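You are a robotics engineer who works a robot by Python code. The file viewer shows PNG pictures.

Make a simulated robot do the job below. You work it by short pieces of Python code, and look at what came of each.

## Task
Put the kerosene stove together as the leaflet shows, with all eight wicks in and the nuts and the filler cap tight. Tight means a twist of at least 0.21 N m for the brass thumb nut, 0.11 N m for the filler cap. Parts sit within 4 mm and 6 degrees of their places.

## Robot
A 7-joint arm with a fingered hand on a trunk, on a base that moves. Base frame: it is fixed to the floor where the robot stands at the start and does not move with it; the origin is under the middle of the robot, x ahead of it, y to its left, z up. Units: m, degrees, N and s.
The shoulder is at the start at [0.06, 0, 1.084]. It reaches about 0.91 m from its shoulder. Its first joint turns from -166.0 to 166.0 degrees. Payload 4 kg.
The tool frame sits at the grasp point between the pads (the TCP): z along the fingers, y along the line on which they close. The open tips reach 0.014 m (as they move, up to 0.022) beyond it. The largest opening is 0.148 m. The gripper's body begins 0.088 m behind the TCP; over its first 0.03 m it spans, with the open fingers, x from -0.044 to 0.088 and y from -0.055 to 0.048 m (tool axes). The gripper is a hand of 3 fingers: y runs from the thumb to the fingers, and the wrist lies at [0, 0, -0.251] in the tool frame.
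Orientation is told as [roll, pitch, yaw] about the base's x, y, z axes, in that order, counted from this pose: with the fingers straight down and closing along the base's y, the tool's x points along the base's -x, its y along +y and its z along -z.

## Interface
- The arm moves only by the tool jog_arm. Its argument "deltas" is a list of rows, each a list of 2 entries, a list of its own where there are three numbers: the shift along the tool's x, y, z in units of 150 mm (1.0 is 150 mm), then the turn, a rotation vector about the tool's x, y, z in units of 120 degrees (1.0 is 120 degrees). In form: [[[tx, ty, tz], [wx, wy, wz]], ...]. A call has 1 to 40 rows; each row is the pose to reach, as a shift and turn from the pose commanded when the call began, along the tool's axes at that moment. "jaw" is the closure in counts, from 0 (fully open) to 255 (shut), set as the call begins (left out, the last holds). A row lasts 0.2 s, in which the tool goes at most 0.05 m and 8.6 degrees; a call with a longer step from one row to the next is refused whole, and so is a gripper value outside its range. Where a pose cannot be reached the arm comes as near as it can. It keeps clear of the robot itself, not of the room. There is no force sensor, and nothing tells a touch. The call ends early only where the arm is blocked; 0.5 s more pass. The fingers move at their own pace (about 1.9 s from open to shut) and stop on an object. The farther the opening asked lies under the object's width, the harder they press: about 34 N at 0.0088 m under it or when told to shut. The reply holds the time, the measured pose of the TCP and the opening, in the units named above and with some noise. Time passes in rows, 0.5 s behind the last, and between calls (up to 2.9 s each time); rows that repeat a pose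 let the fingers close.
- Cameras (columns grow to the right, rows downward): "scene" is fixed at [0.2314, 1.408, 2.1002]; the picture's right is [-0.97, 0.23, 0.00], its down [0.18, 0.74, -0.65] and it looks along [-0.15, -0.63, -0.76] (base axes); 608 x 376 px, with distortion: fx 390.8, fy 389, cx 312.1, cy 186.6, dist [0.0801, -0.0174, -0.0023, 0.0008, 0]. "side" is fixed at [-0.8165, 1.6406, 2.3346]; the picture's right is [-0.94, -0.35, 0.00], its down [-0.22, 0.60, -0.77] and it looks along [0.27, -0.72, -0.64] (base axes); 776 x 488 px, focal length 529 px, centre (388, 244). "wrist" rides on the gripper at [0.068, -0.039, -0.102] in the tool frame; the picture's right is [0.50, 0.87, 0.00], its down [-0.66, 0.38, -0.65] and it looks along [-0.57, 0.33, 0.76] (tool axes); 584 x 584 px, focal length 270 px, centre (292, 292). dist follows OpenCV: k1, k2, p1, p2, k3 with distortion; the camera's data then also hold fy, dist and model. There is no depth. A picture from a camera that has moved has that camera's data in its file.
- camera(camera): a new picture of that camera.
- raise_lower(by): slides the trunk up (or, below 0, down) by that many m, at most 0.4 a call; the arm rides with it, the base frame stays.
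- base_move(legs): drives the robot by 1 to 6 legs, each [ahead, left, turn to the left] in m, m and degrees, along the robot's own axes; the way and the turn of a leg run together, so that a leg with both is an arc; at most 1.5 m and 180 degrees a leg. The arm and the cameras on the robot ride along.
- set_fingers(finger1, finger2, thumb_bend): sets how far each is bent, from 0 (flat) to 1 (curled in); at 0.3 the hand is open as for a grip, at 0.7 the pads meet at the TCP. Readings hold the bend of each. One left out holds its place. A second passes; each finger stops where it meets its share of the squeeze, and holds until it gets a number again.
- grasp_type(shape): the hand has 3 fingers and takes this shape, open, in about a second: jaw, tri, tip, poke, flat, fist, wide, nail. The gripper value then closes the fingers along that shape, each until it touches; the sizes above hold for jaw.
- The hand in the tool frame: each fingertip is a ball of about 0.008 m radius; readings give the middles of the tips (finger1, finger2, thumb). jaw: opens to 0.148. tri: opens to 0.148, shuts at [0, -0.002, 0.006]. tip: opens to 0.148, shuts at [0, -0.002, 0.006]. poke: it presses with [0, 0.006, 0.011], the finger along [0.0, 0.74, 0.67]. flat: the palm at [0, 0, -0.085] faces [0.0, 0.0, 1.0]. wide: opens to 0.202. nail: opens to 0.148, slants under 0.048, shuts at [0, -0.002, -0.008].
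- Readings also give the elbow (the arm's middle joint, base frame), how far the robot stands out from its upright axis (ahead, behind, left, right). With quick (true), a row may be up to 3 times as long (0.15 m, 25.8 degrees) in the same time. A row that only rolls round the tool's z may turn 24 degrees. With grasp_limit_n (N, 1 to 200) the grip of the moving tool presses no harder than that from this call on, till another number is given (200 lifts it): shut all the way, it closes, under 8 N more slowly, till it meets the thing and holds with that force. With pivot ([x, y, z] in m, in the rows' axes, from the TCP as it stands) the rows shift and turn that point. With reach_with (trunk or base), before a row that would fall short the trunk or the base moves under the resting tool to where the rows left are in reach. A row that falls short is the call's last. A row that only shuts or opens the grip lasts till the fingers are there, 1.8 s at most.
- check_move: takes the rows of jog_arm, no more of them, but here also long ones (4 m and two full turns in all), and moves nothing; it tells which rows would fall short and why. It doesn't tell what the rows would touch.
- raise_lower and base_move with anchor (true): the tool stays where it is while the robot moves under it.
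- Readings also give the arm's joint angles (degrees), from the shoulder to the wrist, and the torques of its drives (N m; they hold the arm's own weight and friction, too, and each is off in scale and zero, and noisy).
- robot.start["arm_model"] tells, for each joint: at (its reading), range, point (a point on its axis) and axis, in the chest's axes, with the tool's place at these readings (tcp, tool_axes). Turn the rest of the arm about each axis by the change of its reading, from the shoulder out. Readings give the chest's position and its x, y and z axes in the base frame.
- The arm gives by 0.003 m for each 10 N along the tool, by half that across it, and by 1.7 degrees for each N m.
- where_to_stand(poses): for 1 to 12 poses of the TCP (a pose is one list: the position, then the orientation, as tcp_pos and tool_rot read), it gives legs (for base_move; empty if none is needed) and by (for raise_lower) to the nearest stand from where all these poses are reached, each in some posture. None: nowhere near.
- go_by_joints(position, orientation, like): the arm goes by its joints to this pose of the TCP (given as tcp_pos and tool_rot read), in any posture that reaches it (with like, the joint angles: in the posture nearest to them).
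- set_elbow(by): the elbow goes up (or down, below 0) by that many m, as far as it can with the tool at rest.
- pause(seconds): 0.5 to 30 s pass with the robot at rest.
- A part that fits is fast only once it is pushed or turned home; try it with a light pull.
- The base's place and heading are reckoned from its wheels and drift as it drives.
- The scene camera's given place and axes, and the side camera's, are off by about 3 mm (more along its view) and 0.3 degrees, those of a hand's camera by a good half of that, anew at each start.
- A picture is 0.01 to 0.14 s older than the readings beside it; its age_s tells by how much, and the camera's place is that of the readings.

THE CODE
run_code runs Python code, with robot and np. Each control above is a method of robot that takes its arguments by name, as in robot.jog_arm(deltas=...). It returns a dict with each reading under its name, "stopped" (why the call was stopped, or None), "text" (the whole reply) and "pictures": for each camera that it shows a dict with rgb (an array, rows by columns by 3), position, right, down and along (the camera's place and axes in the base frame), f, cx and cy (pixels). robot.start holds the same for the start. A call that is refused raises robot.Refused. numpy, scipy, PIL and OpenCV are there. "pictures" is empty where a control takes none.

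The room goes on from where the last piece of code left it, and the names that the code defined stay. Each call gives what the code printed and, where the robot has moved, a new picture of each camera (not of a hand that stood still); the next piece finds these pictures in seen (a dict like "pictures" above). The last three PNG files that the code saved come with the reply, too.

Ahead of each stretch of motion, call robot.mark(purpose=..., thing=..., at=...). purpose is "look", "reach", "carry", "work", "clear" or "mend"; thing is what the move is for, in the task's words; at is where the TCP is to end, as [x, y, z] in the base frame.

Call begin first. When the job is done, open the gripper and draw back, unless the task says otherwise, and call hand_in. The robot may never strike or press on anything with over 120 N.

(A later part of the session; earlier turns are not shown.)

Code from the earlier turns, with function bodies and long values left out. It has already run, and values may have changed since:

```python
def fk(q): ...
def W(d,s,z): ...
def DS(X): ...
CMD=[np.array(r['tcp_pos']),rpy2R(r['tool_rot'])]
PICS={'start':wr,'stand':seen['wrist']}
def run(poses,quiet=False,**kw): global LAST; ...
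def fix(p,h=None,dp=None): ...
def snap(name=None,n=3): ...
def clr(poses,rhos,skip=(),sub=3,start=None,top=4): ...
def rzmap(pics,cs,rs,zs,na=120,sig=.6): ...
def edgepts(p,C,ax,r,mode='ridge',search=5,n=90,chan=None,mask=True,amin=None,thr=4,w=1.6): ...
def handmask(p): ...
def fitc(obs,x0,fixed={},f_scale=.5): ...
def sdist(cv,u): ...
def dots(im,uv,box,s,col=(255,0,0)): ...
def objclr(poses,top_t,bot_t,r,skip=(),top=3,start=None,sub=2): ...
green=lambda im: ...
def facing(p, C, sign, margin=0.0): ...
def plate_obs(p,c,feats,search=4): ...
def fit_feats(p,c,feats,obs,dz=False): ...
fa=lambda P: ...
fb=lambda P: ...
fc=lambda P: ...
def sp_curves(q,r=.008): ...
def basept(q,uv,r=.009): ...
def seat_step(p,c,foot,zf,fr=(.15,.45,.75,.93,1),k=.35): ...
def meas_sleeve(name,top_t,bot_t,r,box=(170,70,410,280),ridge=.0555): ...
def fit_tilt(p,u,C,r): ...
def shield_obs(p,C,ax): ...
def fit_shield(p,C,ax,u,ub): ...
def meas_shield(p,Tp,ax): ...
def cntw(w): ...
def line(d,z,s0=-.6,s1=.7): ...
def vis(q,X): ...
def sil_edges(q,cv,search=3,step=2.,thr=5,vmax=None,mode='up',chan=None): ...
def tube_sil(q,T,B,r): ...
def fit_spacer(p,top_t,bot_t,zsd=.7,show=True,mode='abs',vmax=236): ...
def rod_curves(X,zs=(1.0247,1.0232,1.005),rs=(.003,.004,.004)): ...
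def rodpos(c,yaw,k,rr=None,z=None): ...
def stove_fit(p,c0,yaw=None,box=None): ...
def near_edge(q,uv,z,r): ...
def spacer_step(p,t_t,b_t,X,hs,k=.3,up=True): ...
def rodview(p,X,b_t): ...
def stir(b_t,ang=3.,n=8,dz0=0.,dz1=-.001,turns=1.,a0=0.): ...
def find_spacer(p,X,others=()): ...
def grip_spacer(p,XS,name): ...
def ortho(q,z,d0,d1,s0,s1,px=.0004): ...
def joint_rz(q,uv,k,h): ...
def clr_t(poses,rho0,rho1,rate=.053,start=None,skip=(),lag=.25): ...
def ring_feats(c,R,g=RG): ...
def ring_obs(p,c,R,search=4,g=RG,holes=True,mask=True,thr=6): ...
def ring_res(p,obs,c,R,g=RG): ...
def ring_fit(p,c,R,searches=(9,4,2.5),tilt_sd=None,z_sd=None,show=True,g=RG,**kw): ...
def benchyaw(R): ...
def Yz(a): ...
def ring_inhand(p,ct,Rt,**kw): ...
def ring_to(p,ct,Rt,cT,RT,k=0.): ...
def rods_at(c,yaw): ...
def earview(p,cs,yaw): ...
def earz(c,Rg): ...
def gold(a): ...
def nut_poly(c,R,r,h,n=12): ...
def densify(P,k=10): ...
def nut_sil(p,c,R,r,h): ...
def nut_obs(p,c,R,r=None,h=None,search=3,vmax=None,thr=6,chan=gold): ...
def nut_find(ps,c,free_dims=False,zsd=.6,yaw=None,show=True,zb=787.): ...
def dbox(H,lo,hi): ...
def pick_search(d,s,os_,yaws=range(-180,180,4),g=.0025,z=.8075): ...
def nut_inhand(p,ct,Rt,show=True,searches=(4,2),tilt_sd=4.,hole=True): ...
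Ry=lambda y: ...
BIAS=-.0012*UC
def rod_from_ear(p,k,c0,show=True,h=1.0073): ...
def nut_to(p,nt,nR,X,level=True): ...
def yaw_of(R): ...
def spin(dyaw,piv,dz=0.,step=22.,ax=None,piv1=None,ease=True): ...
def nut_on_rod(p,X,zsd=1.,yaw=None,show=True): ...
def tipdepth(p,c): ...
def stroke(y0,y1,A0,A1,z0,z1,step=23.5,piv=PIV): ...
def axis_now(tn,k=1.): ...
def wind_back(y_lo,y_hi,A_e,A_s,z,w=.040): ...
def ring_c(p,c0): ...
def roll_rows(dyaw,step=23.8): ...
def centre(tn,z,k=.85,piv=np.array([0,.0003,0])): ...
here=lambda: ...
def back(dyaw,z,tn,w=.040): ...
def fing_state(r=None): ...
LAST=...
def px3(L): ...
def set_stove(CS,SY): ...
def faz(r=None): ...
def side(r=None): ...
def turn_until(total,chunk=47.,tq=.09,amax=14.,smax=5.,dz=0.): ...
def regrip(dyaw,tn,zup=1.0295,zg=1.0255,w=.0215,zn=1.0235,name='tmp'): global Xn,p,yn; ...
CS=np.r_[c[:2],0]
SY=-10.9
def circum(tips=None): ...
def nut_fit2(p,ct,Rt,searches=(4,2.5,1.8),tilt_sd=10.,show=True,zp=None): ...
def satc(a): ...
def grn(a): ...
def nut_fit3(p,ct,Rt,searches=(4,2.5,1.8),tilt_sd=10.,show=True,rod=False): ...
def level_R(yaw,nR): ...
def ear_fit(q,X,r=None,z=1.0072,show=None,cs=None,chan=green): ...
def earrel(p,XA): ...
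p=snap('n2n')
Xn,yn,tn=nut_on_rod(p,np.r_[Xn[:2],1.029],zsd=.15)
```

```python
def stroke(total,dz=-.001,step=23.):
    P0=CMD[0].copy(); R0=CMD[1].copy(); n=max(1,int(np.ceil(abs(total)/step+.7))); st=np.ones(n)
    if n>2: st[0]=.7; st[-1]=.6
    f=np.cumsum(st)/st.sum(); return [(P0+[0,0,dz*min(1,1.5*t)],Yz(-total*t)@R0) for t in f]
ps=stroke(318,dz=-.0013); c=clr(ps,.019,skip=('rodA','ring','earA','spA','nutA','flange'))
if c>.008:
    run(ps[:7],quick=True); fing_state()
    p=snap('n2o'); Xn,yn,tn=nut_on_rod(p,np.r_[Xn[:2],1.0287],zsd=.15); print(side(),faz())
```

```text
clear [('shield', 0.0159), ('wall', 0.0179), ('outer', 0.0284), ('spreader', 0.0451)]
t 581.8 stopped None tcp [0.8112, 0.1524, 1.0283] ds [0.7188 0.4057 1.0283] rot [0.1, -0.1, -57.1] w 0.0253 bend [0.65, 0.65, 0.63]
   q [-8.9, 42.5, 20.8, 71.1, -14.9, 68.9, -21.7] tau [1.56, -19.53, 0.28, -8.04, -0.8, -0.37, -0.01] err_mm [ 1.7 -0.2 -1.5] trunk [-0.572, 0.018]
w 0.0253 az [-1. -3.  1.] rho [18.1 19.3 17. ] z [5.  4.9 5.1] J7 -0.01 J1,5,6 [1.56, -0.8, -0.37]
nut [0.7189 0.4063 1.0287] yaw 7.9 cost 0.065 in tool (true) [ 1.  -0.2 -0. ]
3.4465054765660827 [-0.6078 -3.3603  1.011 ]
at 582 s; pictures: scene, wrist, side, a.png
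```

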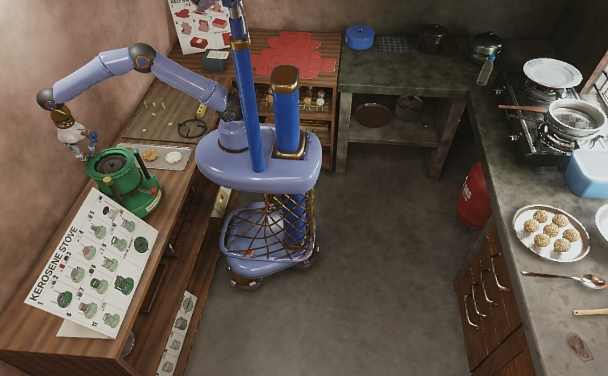

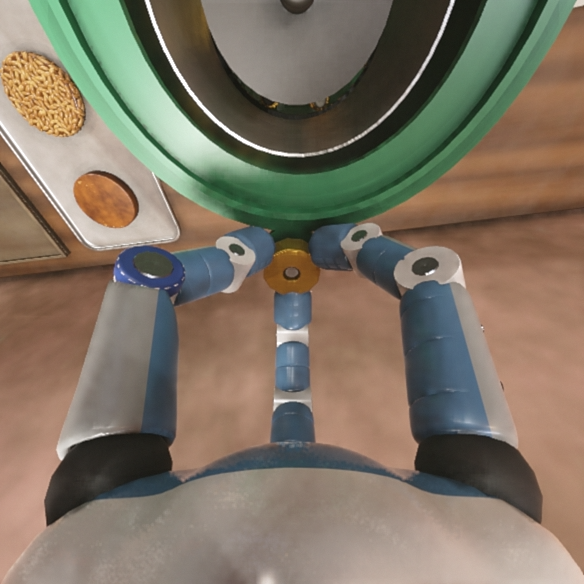

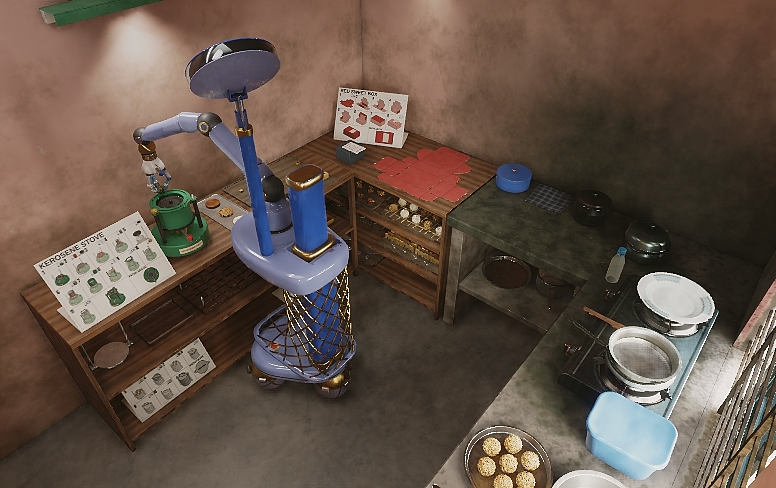

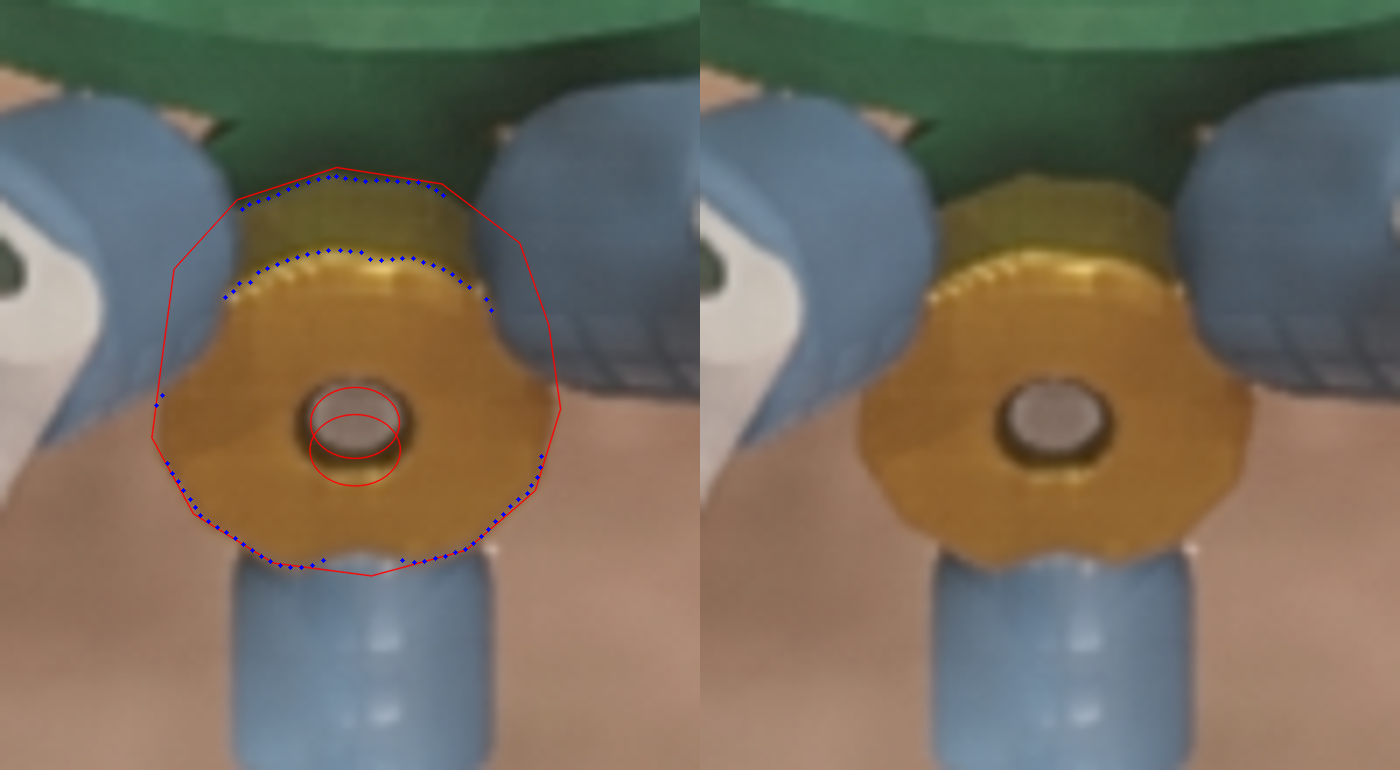

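```python
def sideF(r=None):
    r=r or LAST; t,R,pts,axs=fk(np.array(r['joint angles'])); Rb=np.array(r['chest axes']).T; tau=np.array(r['joint torques'])
    J=np.array([Rb@np.cross(axs[i],t+R@[0,0,.005]-pts[i]) for i in (0,4,5)])[:,:2]; y=-(tau[[0,4,5]]-[0,-.05,-.07]); w=np.array([1/.5,1/.07,1/.07])
    F=np.linalg.lstsq(J*w[:,None],y*w,rcond=None)[0]; return np.r_[F,0]
def stroke(total,dz=-.001,step=23.,shift=None):
    P0=CMD[0].copy(); R0=CMD[1].copy(); n=max(1,int(np.ceil(abs(total)/step+.7))); st=np.ones(n); sh=np.zeros(3) if shift is None else shift
    if n>2: st[0]=.7; st[-1]=.6
    f=np.cumsum(st)/st.sum(); return [(P0+sh*min(1,(i+1)/2)+[0,0,dz*t],Yz(-total*t)@R0) for i,t in enumerate(f)]
F=sideF(); print('F',F,DS(F))
run(stroke(165-LAST['joint angles'][6],dz=-.0006,shift=F*.00022),quick=True); fing_state(); print('F',DS(sideF()))
p=snap('n2p'); Xn,yn,tn=nut_on_rod(p,np.r_[Xn[:2],1.0282],zsd=.15)
```

```text
F [-1.7615  2.8422  0.    ] [-2.5835  2.1229  0.    ]
t 584.2 stopped None tcp [0.8106, 0.151, 1.0278] ds [0.7187 0.4042 1.0278] rot [-0.5, 0.2, 116.1] w 0.025 bend [0.66, 0.64, 0.63]
   q [-31.3, 41.8, -17.9, 71.4, 12.8, 68.2, 148.2] tau [-1.3, -19.71, -0.85, -5.69, 0.22, 0.67, 0.02] err_mm [ 1.4 -2.3 -1.4] trunk [-0.572, 0.018]
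w 0.025 az [ 2.  4. -1.] rho [17.5 19.6 19.2] z [4.9 4.6 4.4] J7 0.02 J1,5,6 [-1.3, 0.22, 0.67]
F [ 3.1028 -0.529   0.    ]
nut [0.7186 0.405  1.0282] yaw 2.5 cost 0.03 in tool (true) [ 0.1 -0.5  0.4]
at 584 s; pictures: scene, wrist, side, a.png
```

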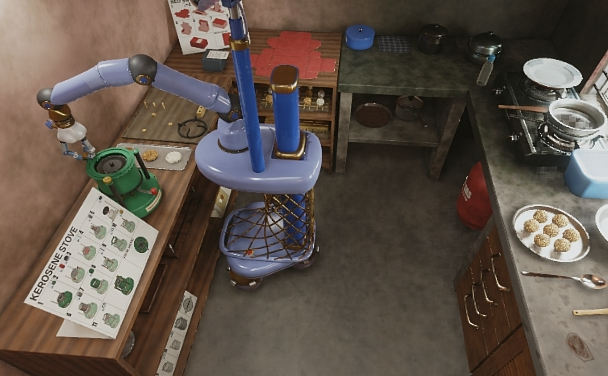

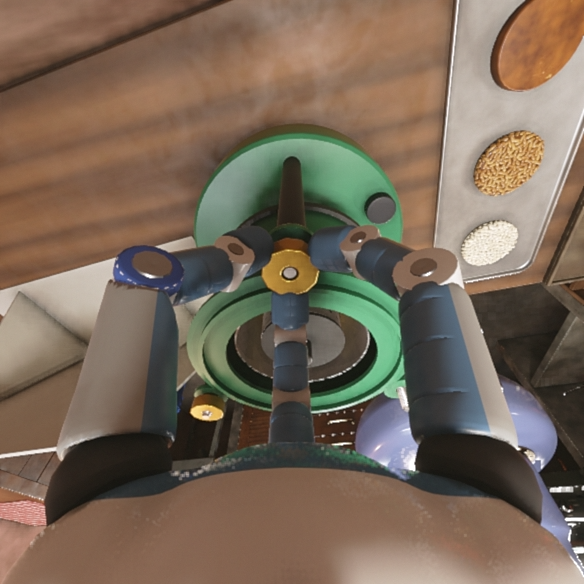

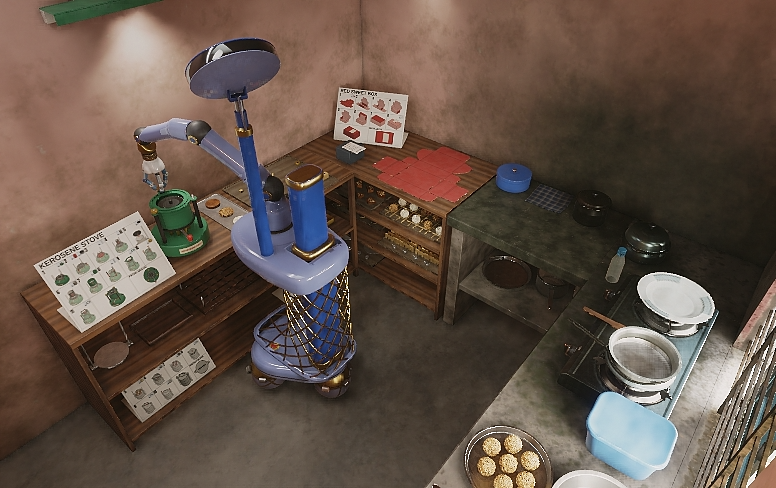

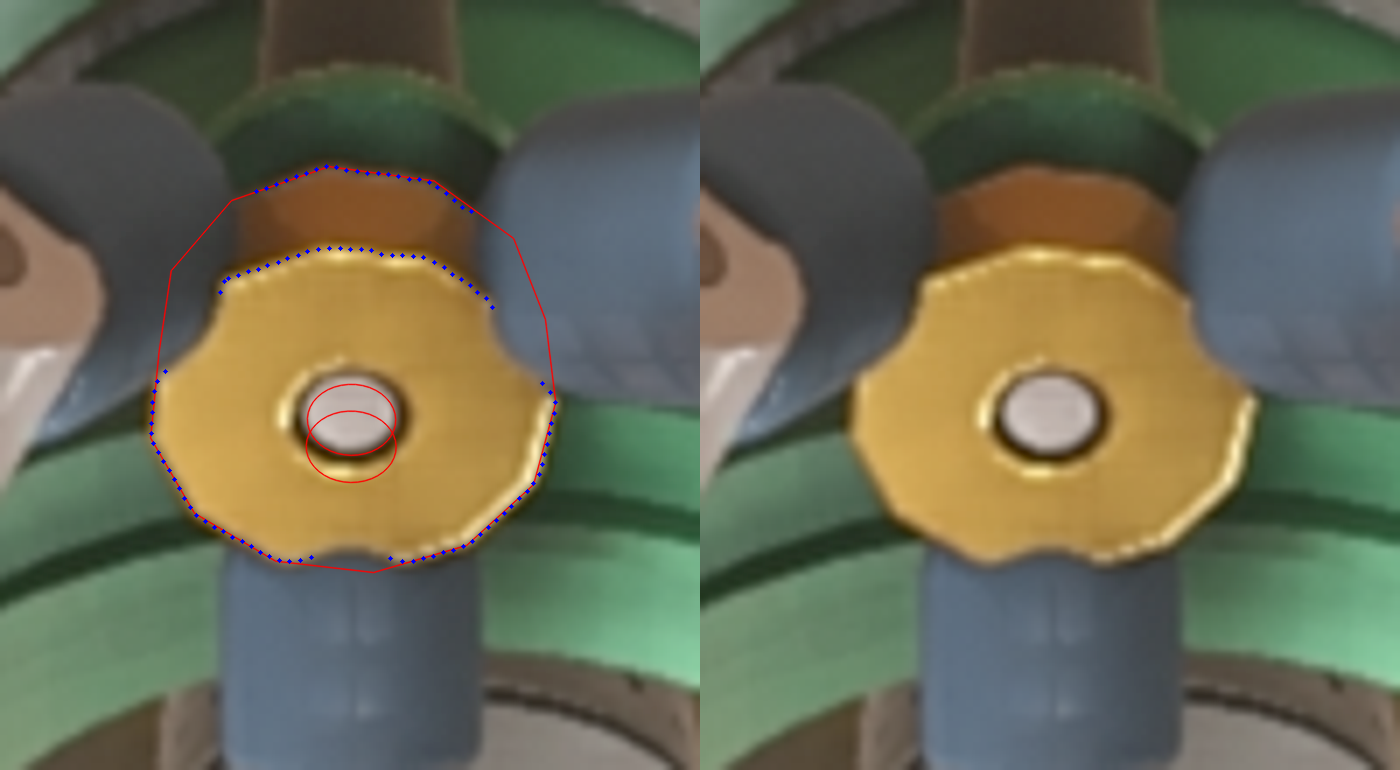

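```python
def regrip2(dyaw,zg,zn,zup=1.0325,zfree=1.0308,w=.0215,name='tmp',lim=.0016):
    global p,Xn,yn,tn
    P0=CMD[0].copy(); R0=CMD[1].copy(); n=int(np.ceil(abs(dyaw)/24+.8)); st=np.ones(n); st[0]=.5; st[-1]=.7; f=np.cumsum(st)/st.sum()
    sh=sideF()*.00022
    rows=[(P0+sh+[0,0,.0005],R0),(np.r_[(P0+sh)[:2],(P0[2]+2*zup)/3],Yz(2)@R0)]+[(np.r_[(P0+sh)[:2],zup if i<n-1 else max(zg,zfree)],Yz(2+(dyaw-2)*t)@R0) for i,t in enumerate(f)]
    run(rows,jaw=cntw(.040),quiet=True,quick=True); print('q7',LAST['joint angles'][6],'z',LAST['tcp_pos'][2],end=' '); fing_state()
    p=snap(name+'a'); Xn,yn,tn=nut_on_rod(p,np.r_[Xn[:2],zn],zsd=.15,show=False)
    if np.hypot(tn[0],tn[1]-.0003)>lim or zfree-zg>.0015:
        run([centre(tn,zg,k=.8)],quiet=True)
        p=snap(name+'b'); Xn,yn,tn=nut_on_rod(p,np.r_[Xn[:2],zn],zsd=.15,show=False)
    run([centre(tn,zg,k=.6)],jaw=cntw(w),quiet=True); print('z',LAST['tcp_pos'][2],'J2',LAST['joint torques'][1],end=' '); fing_state(); print('F',DS(sideF()).round(1))
    p=snap(name+'c'); Xn,yn,tn=nut_on_rod(p,np.r_[Xn[:2],zn],zsd=.15)
TURNED=336
regrip2(344,1.0303,1.0282,name='n2q')
```

```text
q7 -165.8 z 1.0309 w 0.0407 az [1. 2. 0.] rho [27.5 28.3 28.1] z [6.4 6.3 6.7] J7 0.01 J1,5,6 [-0.6, -0.07, -0.11]
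nut [0.7186 0.4055 1.0282] yaw 3.4 cost 0.029 in tool (true) [-0.5 -1.   2.7]
z 1.0296 J2 -18.86 w 0.0259 az [ 3. -1. -1.] rho [17.8 19.  18.1] z [4.  4.7 5.2] J7 0.01 J1,5,6 [0.17, -0.09, -0.11]
F [-0.2  0.   0. ]
nut [0.7198 0.4054 1.0282] yaw 3.5 cost 0.026 in tool (true) [ 1.1 -0.6  0.9]
at 590 s; pictures: scene, wrist, side, a.png
```

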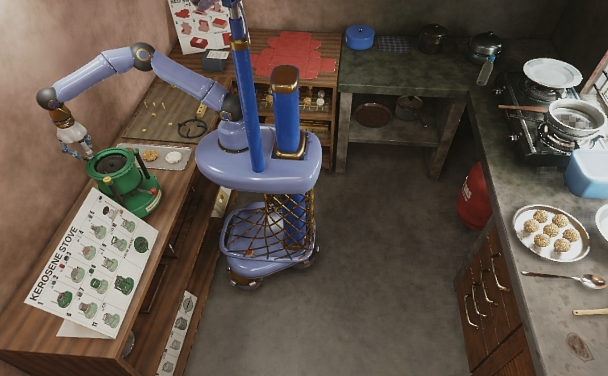

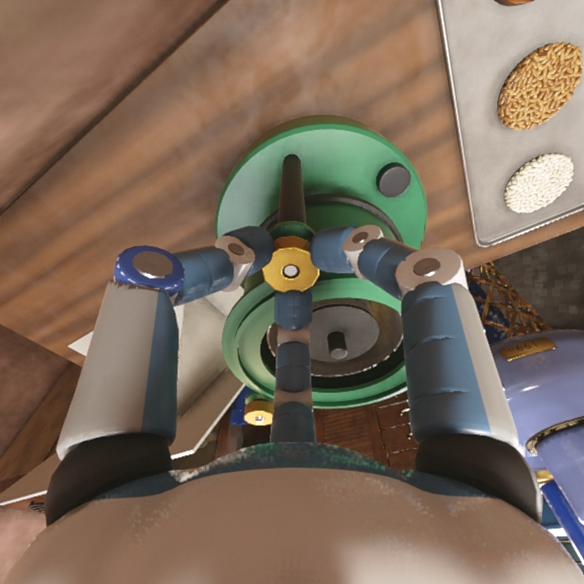

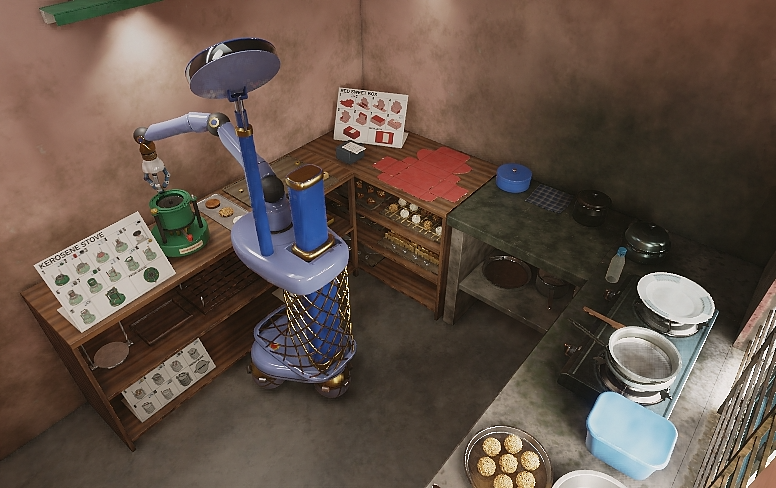

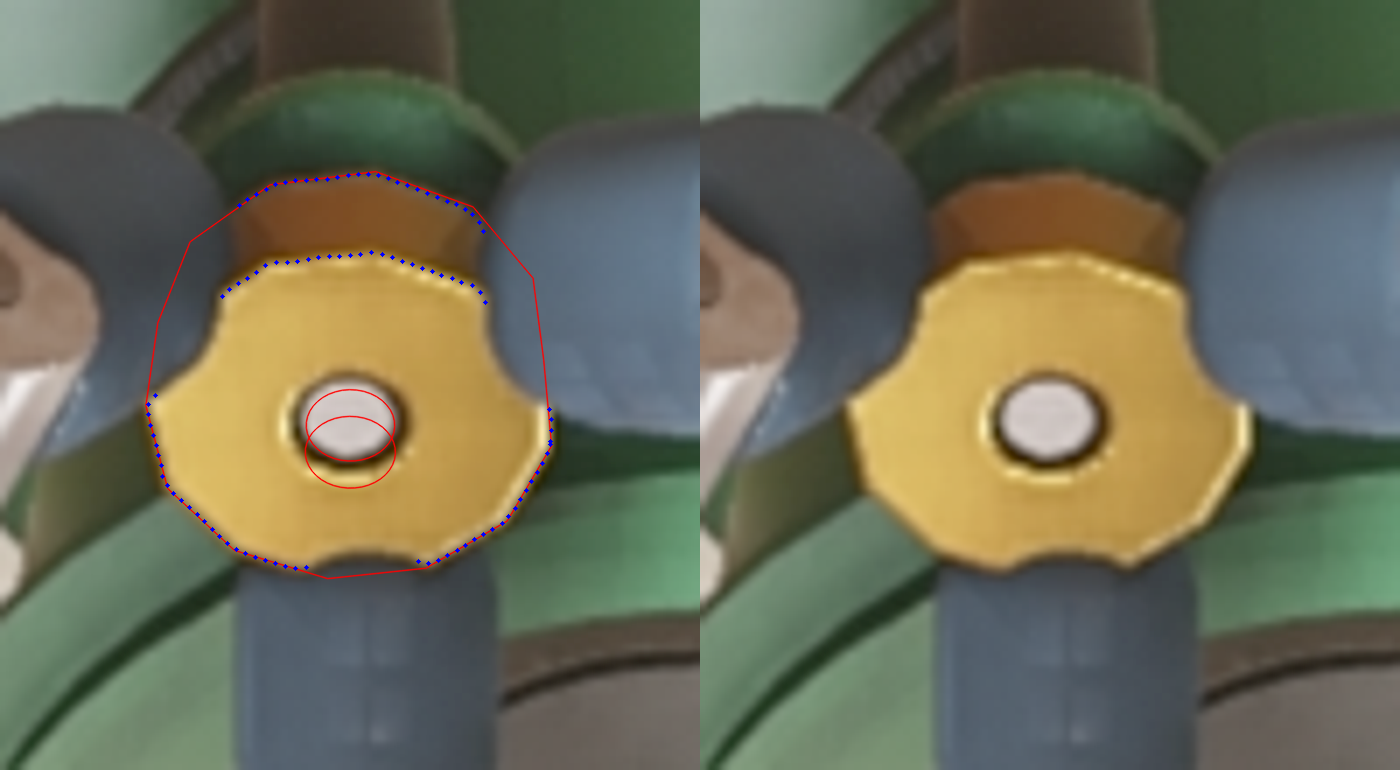

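```python
ps=stroke(358,dz=-.0013); n=len(ps)
ps=[(P+W(-.0005,.0004,0)*np.sin(np.pi*(i+1)/n),R) for i,(P,R) in enumerate(ps)]
run(ps,quick=True); fing_state(); print('F',DS(sideF())); TURNED+=358
p=snap('n2r'); Xn,yn,tn=nut_on_rod(p,np.r_[Xn[:2],1.0272],zsd=.15)
```

```text
t 594.4 stopped None tcp [0.8108, 0.152, 1.028] ds [0.7186 0.4052 1.028 ] rot [-0.2, 0.1, 102.2] w 0.0261 bend [0.66, 0.65, 0.63]
   q [-33.1, 42.6, -21.1, 71.2, 15.0, 68.8, 160.8] tau [-0.85, -19.4, -1.41, -7.53, 0.32, -0.23, 0.03] err_mm [ 0.3 -1.4 -1. ] trunk [-0.572, 0.018]
w 0.0261 az [-1. -1.  3.] rho [17.2 19.1 19.1] z [4.  4.4 5.1] J7 0.03 J1,5,6 [-0.85, 0.32, -0.23]
F [-0.2945 -1.6544  0.    ]
nut [0.7192 0.4051 1.0272] yaw 6.1 cost 0.025 in tool (true) [ 1.1 -1.1  1. ]
at 594 s; pictures: scene, wrist, side, a.png
```

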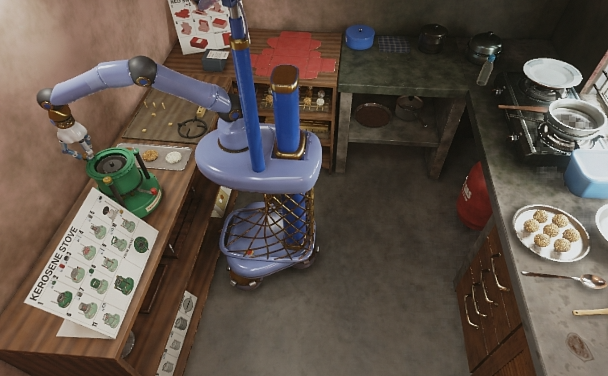

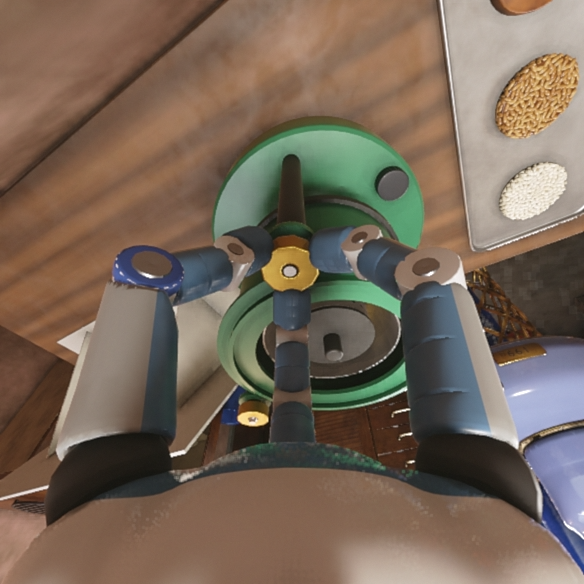

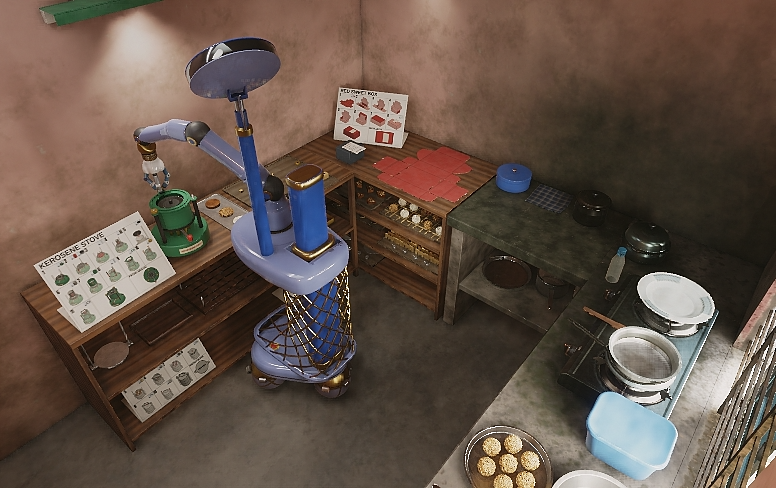

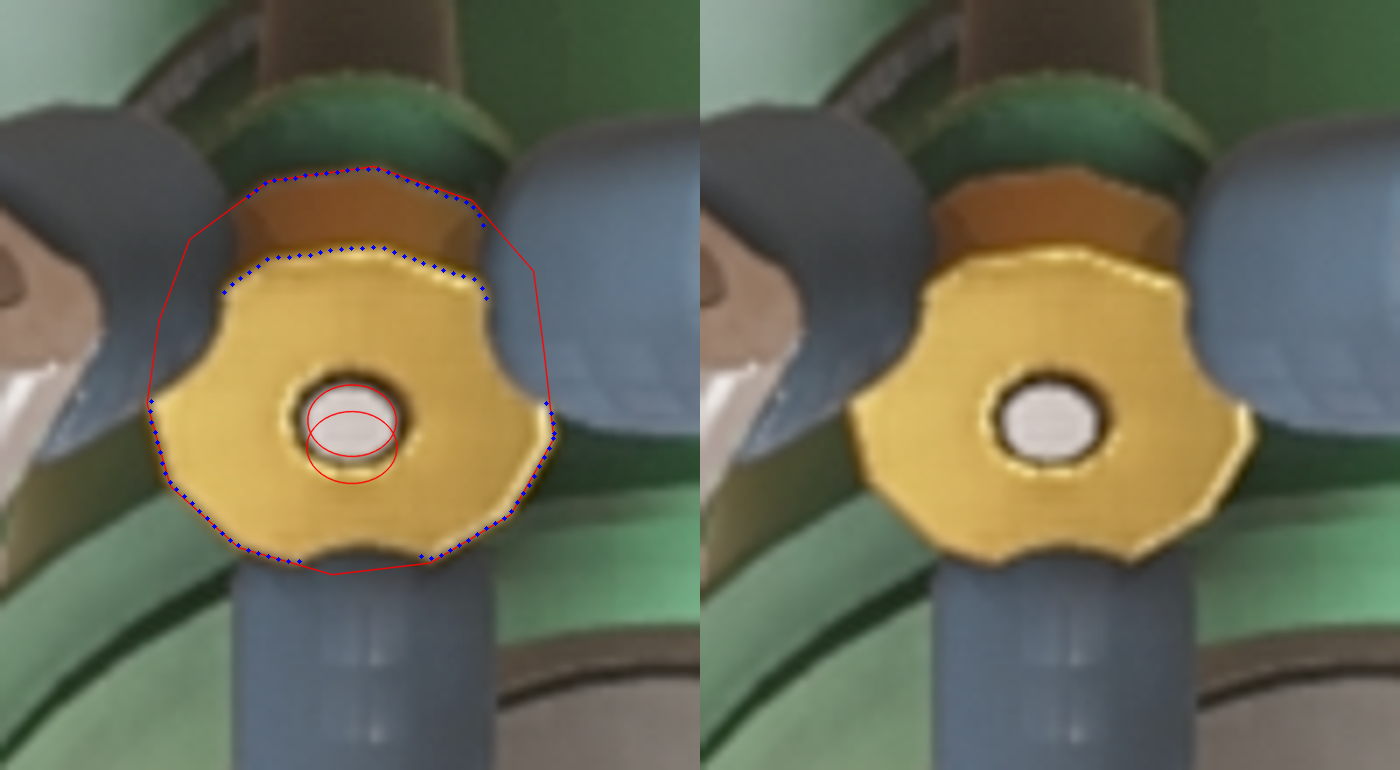

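```python
regrip2(356,1.0293,1.0272,name='n2s')
ok=np.abs(faz()).max()<8 and side()<3.5 and np.hypot(*tn[:2])<.0022 and -.001<tn[2]<.0025
print(ok)
if ok:
    ps=stroke(358,dz=-.0013); n=len(ps)
    ps=[(P+W(-.0005,.0004,0)*np.sin(np.pi*(i+1)/n),R) for i,(P,R) in enumerate(ps)]
    run(ps,quick=True); fing_state(); print('F',DS(sideF())); TURNED+=358
    p=snap('n2t'); Xn,yn,tn=nut_on_rod(p,np.r_[Xn[:2],1.0262],zsd=.15)
```

```text
q7 -164.2 z 1.0307 w 0.0411 az [ 1. -0.  0.] rho [28.  27.6 28.1] z [4.6 5.5 5.3] J7 0.01 J1,5,6 [-0.06, 0.05, -0.13]
nut [0.719  0.4053 1.0272] yaw 6.3 cost 0.031 in tool (true) [ 0.1 -0.6  4.3]
z 1.0293 J2 -18.17 w 0.0295 az [1. 2. 1.] rho [22.3 21.7 21.4] z [5.3 5.7 5.7] J7 0.02 J1,5,6 [0.21, -0.13, -0.15]
F [-0.5  0.   0. ]
nut [0.7192 0.4047 1.0272] yaw 6.3 cost 0.029 in tool (true) [0.3 0.3 2.7]
False
at 600 s; pictures: scene, wrist, side, a.png
```

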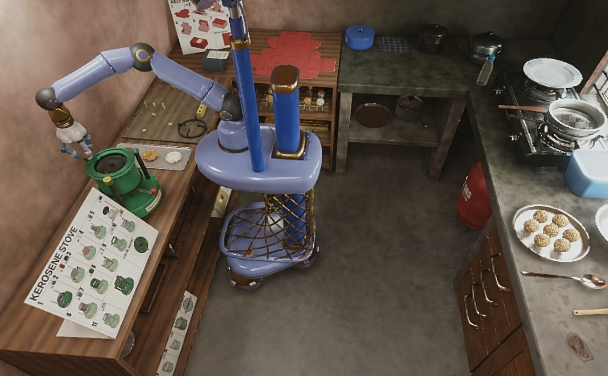

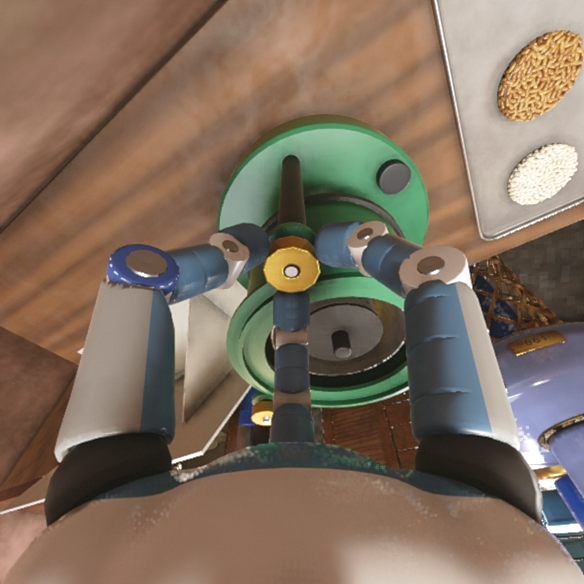

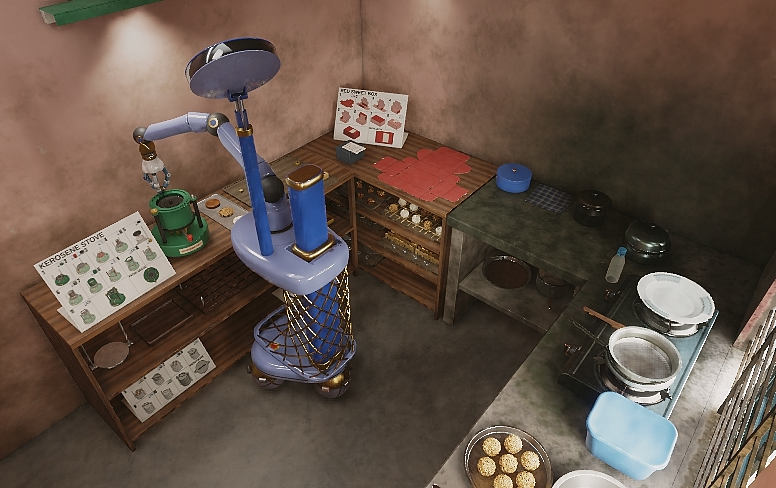

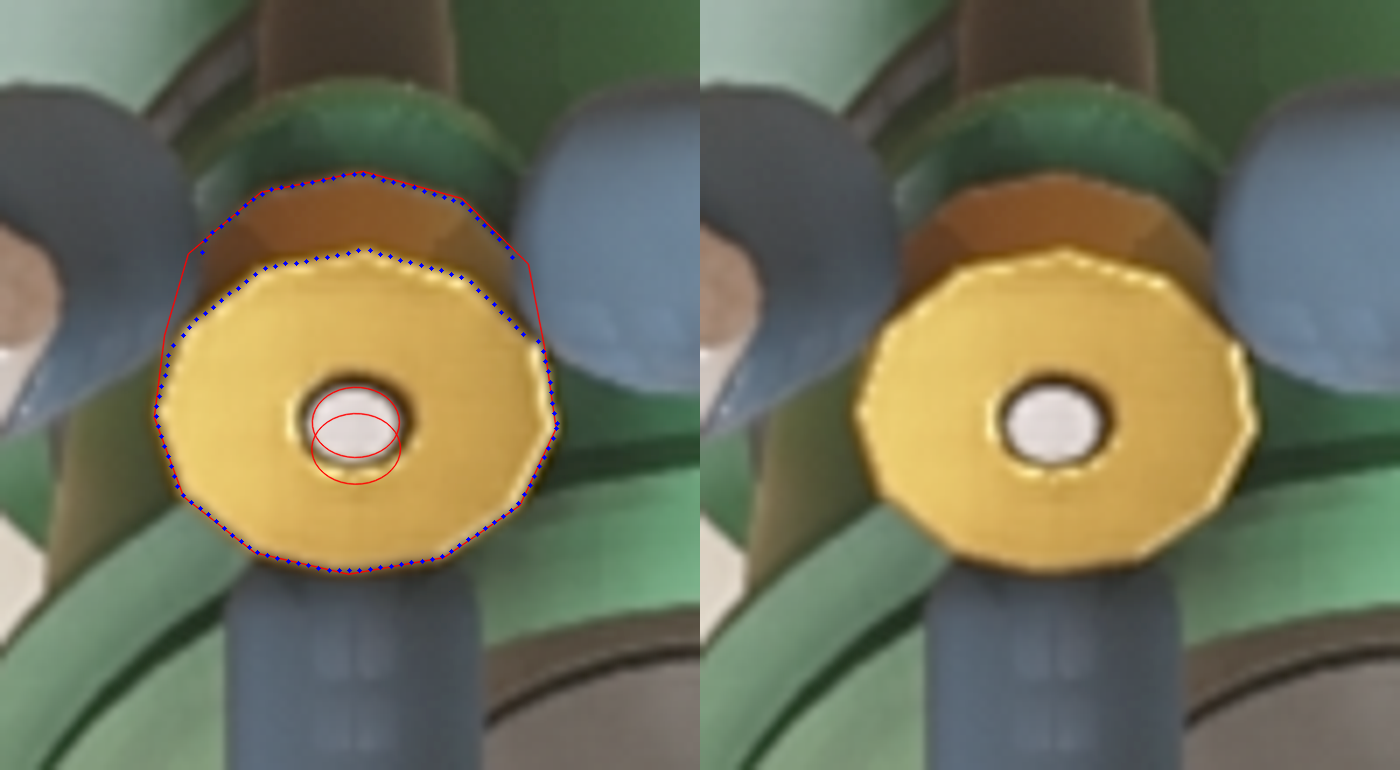

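```python
r=robot.camera(camera='wrist'); print(r['text'][:700])
```

```text
taken
at 600 s; pictures: none, as the robot has not moved
```

```python
print(r.keys()); p=snap('n2u'); Xn,yn,tn=nut_on_rod(p,np.r_[Xn[:2],1.0272],zsd=.15)
```

```text
dict_keys(['stopped', 'text', 'taken', 'pictures'])
nut [0.7192 0.4047 1.0272] yaw 6.2 cost 0.027 in tool (true) [0.3 0.3 2.7]
at 600 s; pictures: a.png
```

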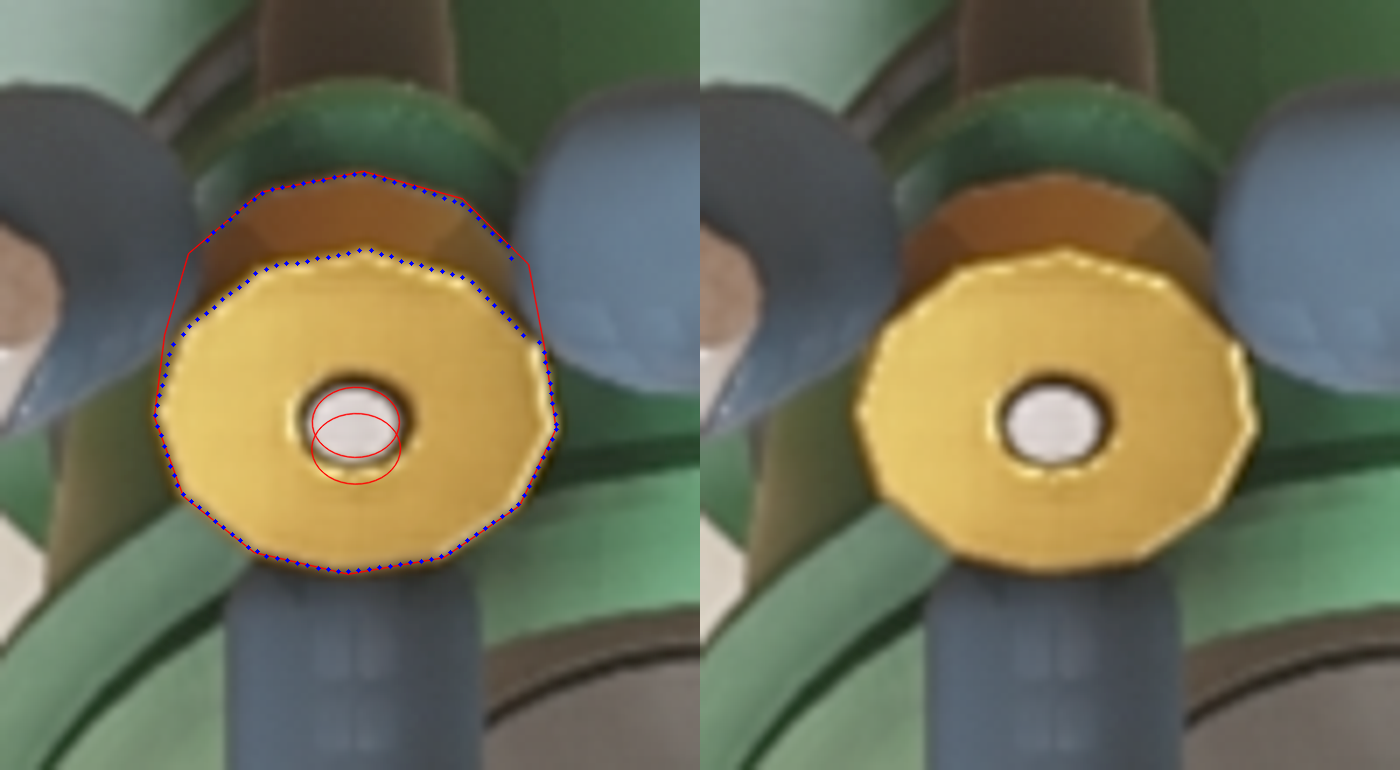

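```python
run([(CMD[0]+[0,0,-.0016],CMD[1].copy())]); fing_state()
p=snap('n2v'); Xn,yn,tn=nut_on_rod(p,np.r_[Xn[:2],1.0272],zsd=.15)
ok=np.abs(faz()).max()<8 and side()<3.5 and np.hypot(*tn[:2])<.0022 and -.001<tn[2]<.0022 and LAST['width']<.027 and LAST['joint torques'][1]<-15.5
print(ok)
if ok:
    ps=stroke(358,dz=-.0008); n=len(ps)
    ps=[(P+W(-.0005,.0004,0)*np.sin(np.pi*(i+1)/n),R) for i,(P,R) in enumerate(ps)]
    run(ps,quick=True); fing_state(); print('F',DS(sideF())); TURNED+=358
    p=snap('n2t'); Xn,yn,tn=nut_on_rod(p,np.r_[Xn[:2],1.0262],zsd=.15)
```

```text
t 600.8 stopped None tcp [0.8119, 0.1518, 1.0279] ds [0.7197 0.4053 1.0279] rot [0.3, 0.1, 98.5] w 0.028 bend [0.66, 0.64, 0.63]
   q [6.2, 51.0, 51.3, 70.4, -38.9, 75.8, -164.0] tau [0.46, -18.22, 4.31, -5.42, -0.27, -0.48, 0.0] err_mm [ 1.1 -1.2  0.2] trunk [-0.572, 0.018]
w 0.028 az [ 4. -2.  0.] rho [17.2 19.  18.4] z [4.  4.5 4.5] J7 0.0 J1,5,6 [0.46, -0.27, -0.48]
nut [0.7191 0.4048 1.0272] yaw 6.0 cost 0.028 in tool (true) [ 0.7 -0.1  1.2]
False
at 601 s; pictures: scene, wrist, side, a.png
```

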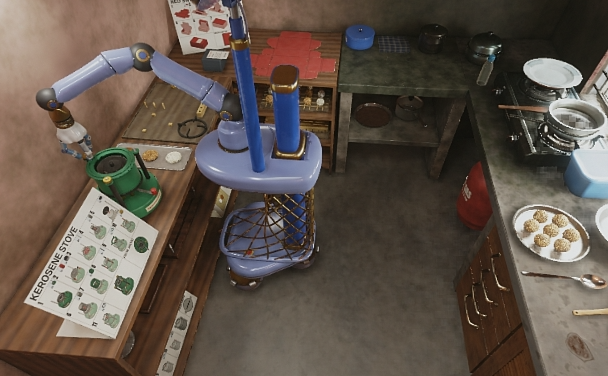

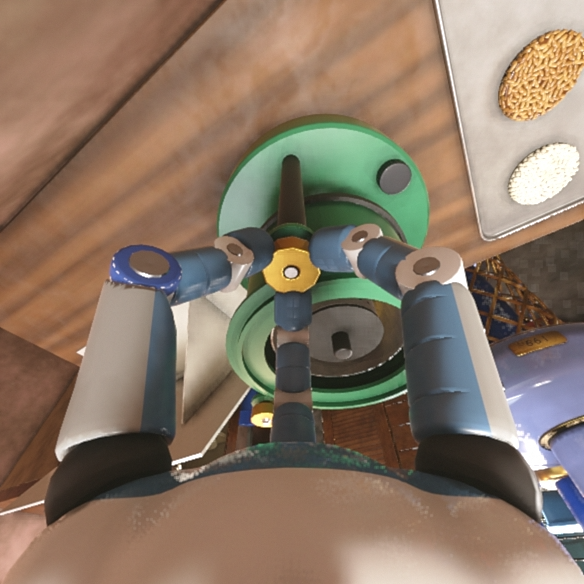

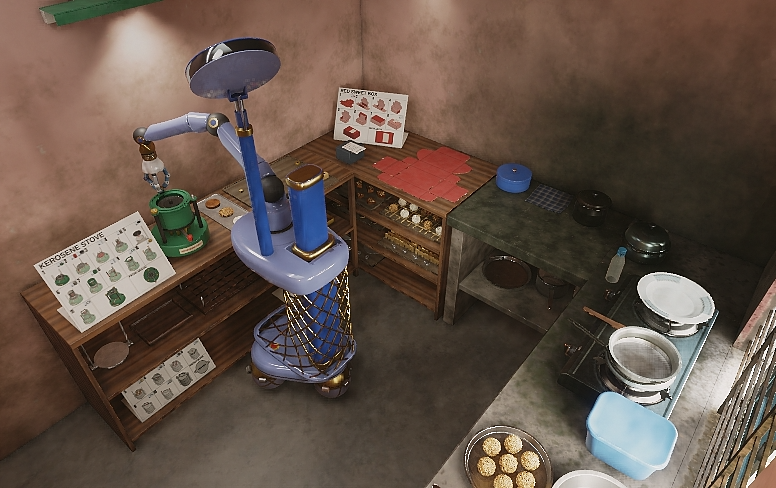

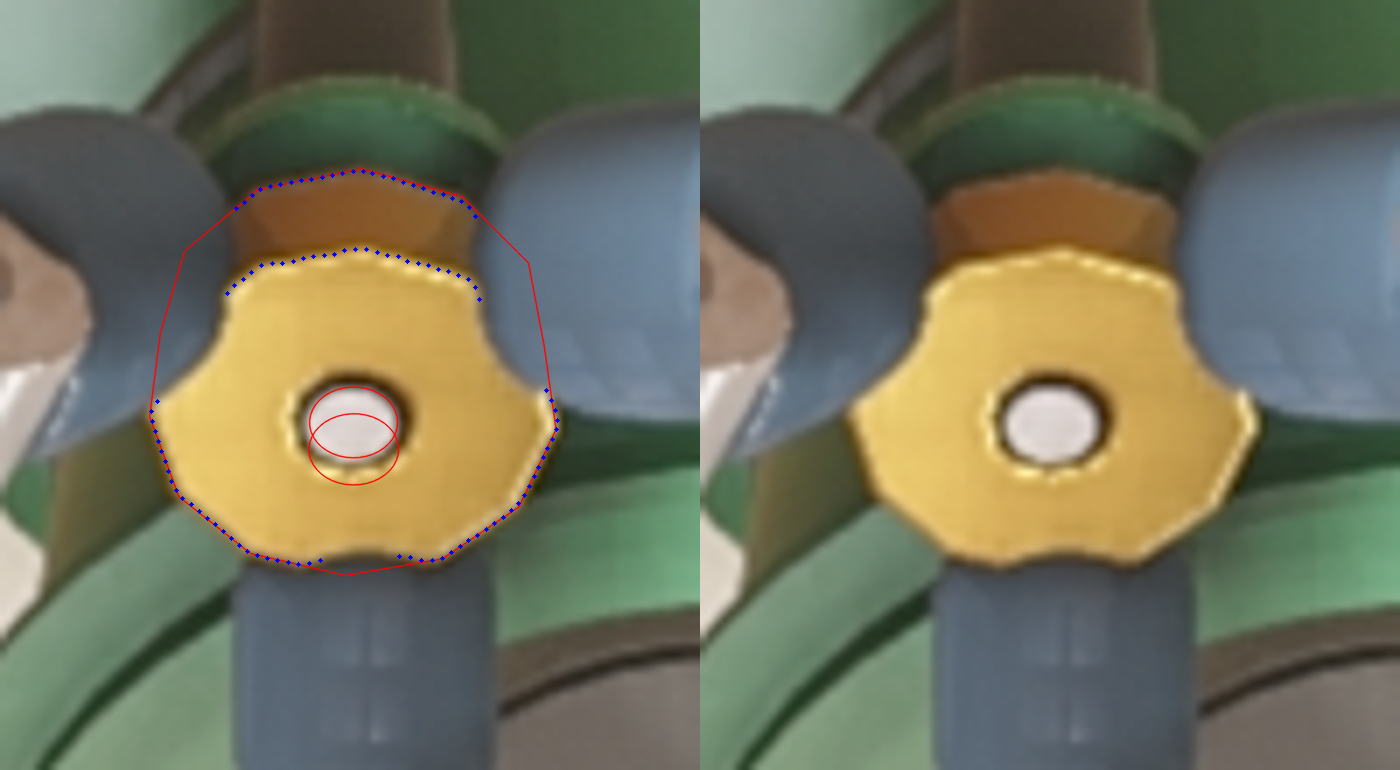

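```python
ps=stroke(358,dz=-.0007,shift=sideF()*.00015); n=len(ps)
ps=[(P+W(-.0005,.0004,0)*np.sin(np.pi*(i+1)/n),R) for i,(P,R) in enumerate(ps)]
run(ps,quick=True); fing_state(); print('F',DS(sideF())); TURNED+=358
p=snap('n2t'); Xn,yn,tn=nut_on_rod(p,np.r_[Xn[:2],1.0262],zsd=.15)
```

```text
t 604.7 stopped None tcp [0.8114, 0.1514, 1.0273] ds [0.7193 0.4048 1.0273] rot [-0.3, 0.0, 100.1] w 0.0276 bend [0.66, 0.65, 0.63]
   q [-33.5, 42.6, -21.9, 71.5, 15.7, 68.5, 162.3] tau [-0.55, -19.91, -1.77, -7.47, 0.14, -0.39, 0.03] err_mm [ 0.8 -1.7  0.3] trunk [-0.572, 0.018]
w 0.0276 az [2. 1. 0.] rho [16.3 18.8 18.4] z [4.  4.4 4.5] J7 0.03 J1,5,6 [-0.55, 0.14, -0.39]
F [-1.0593 -1.0636  0.    ]
nut [0.7194 0.4049 1.0262] yaw 5.4 cost 0.032 in tool (true) [ 1.1 -1.   0.6]
at 605 s; pictures: scene, wrist, side, a.png
```

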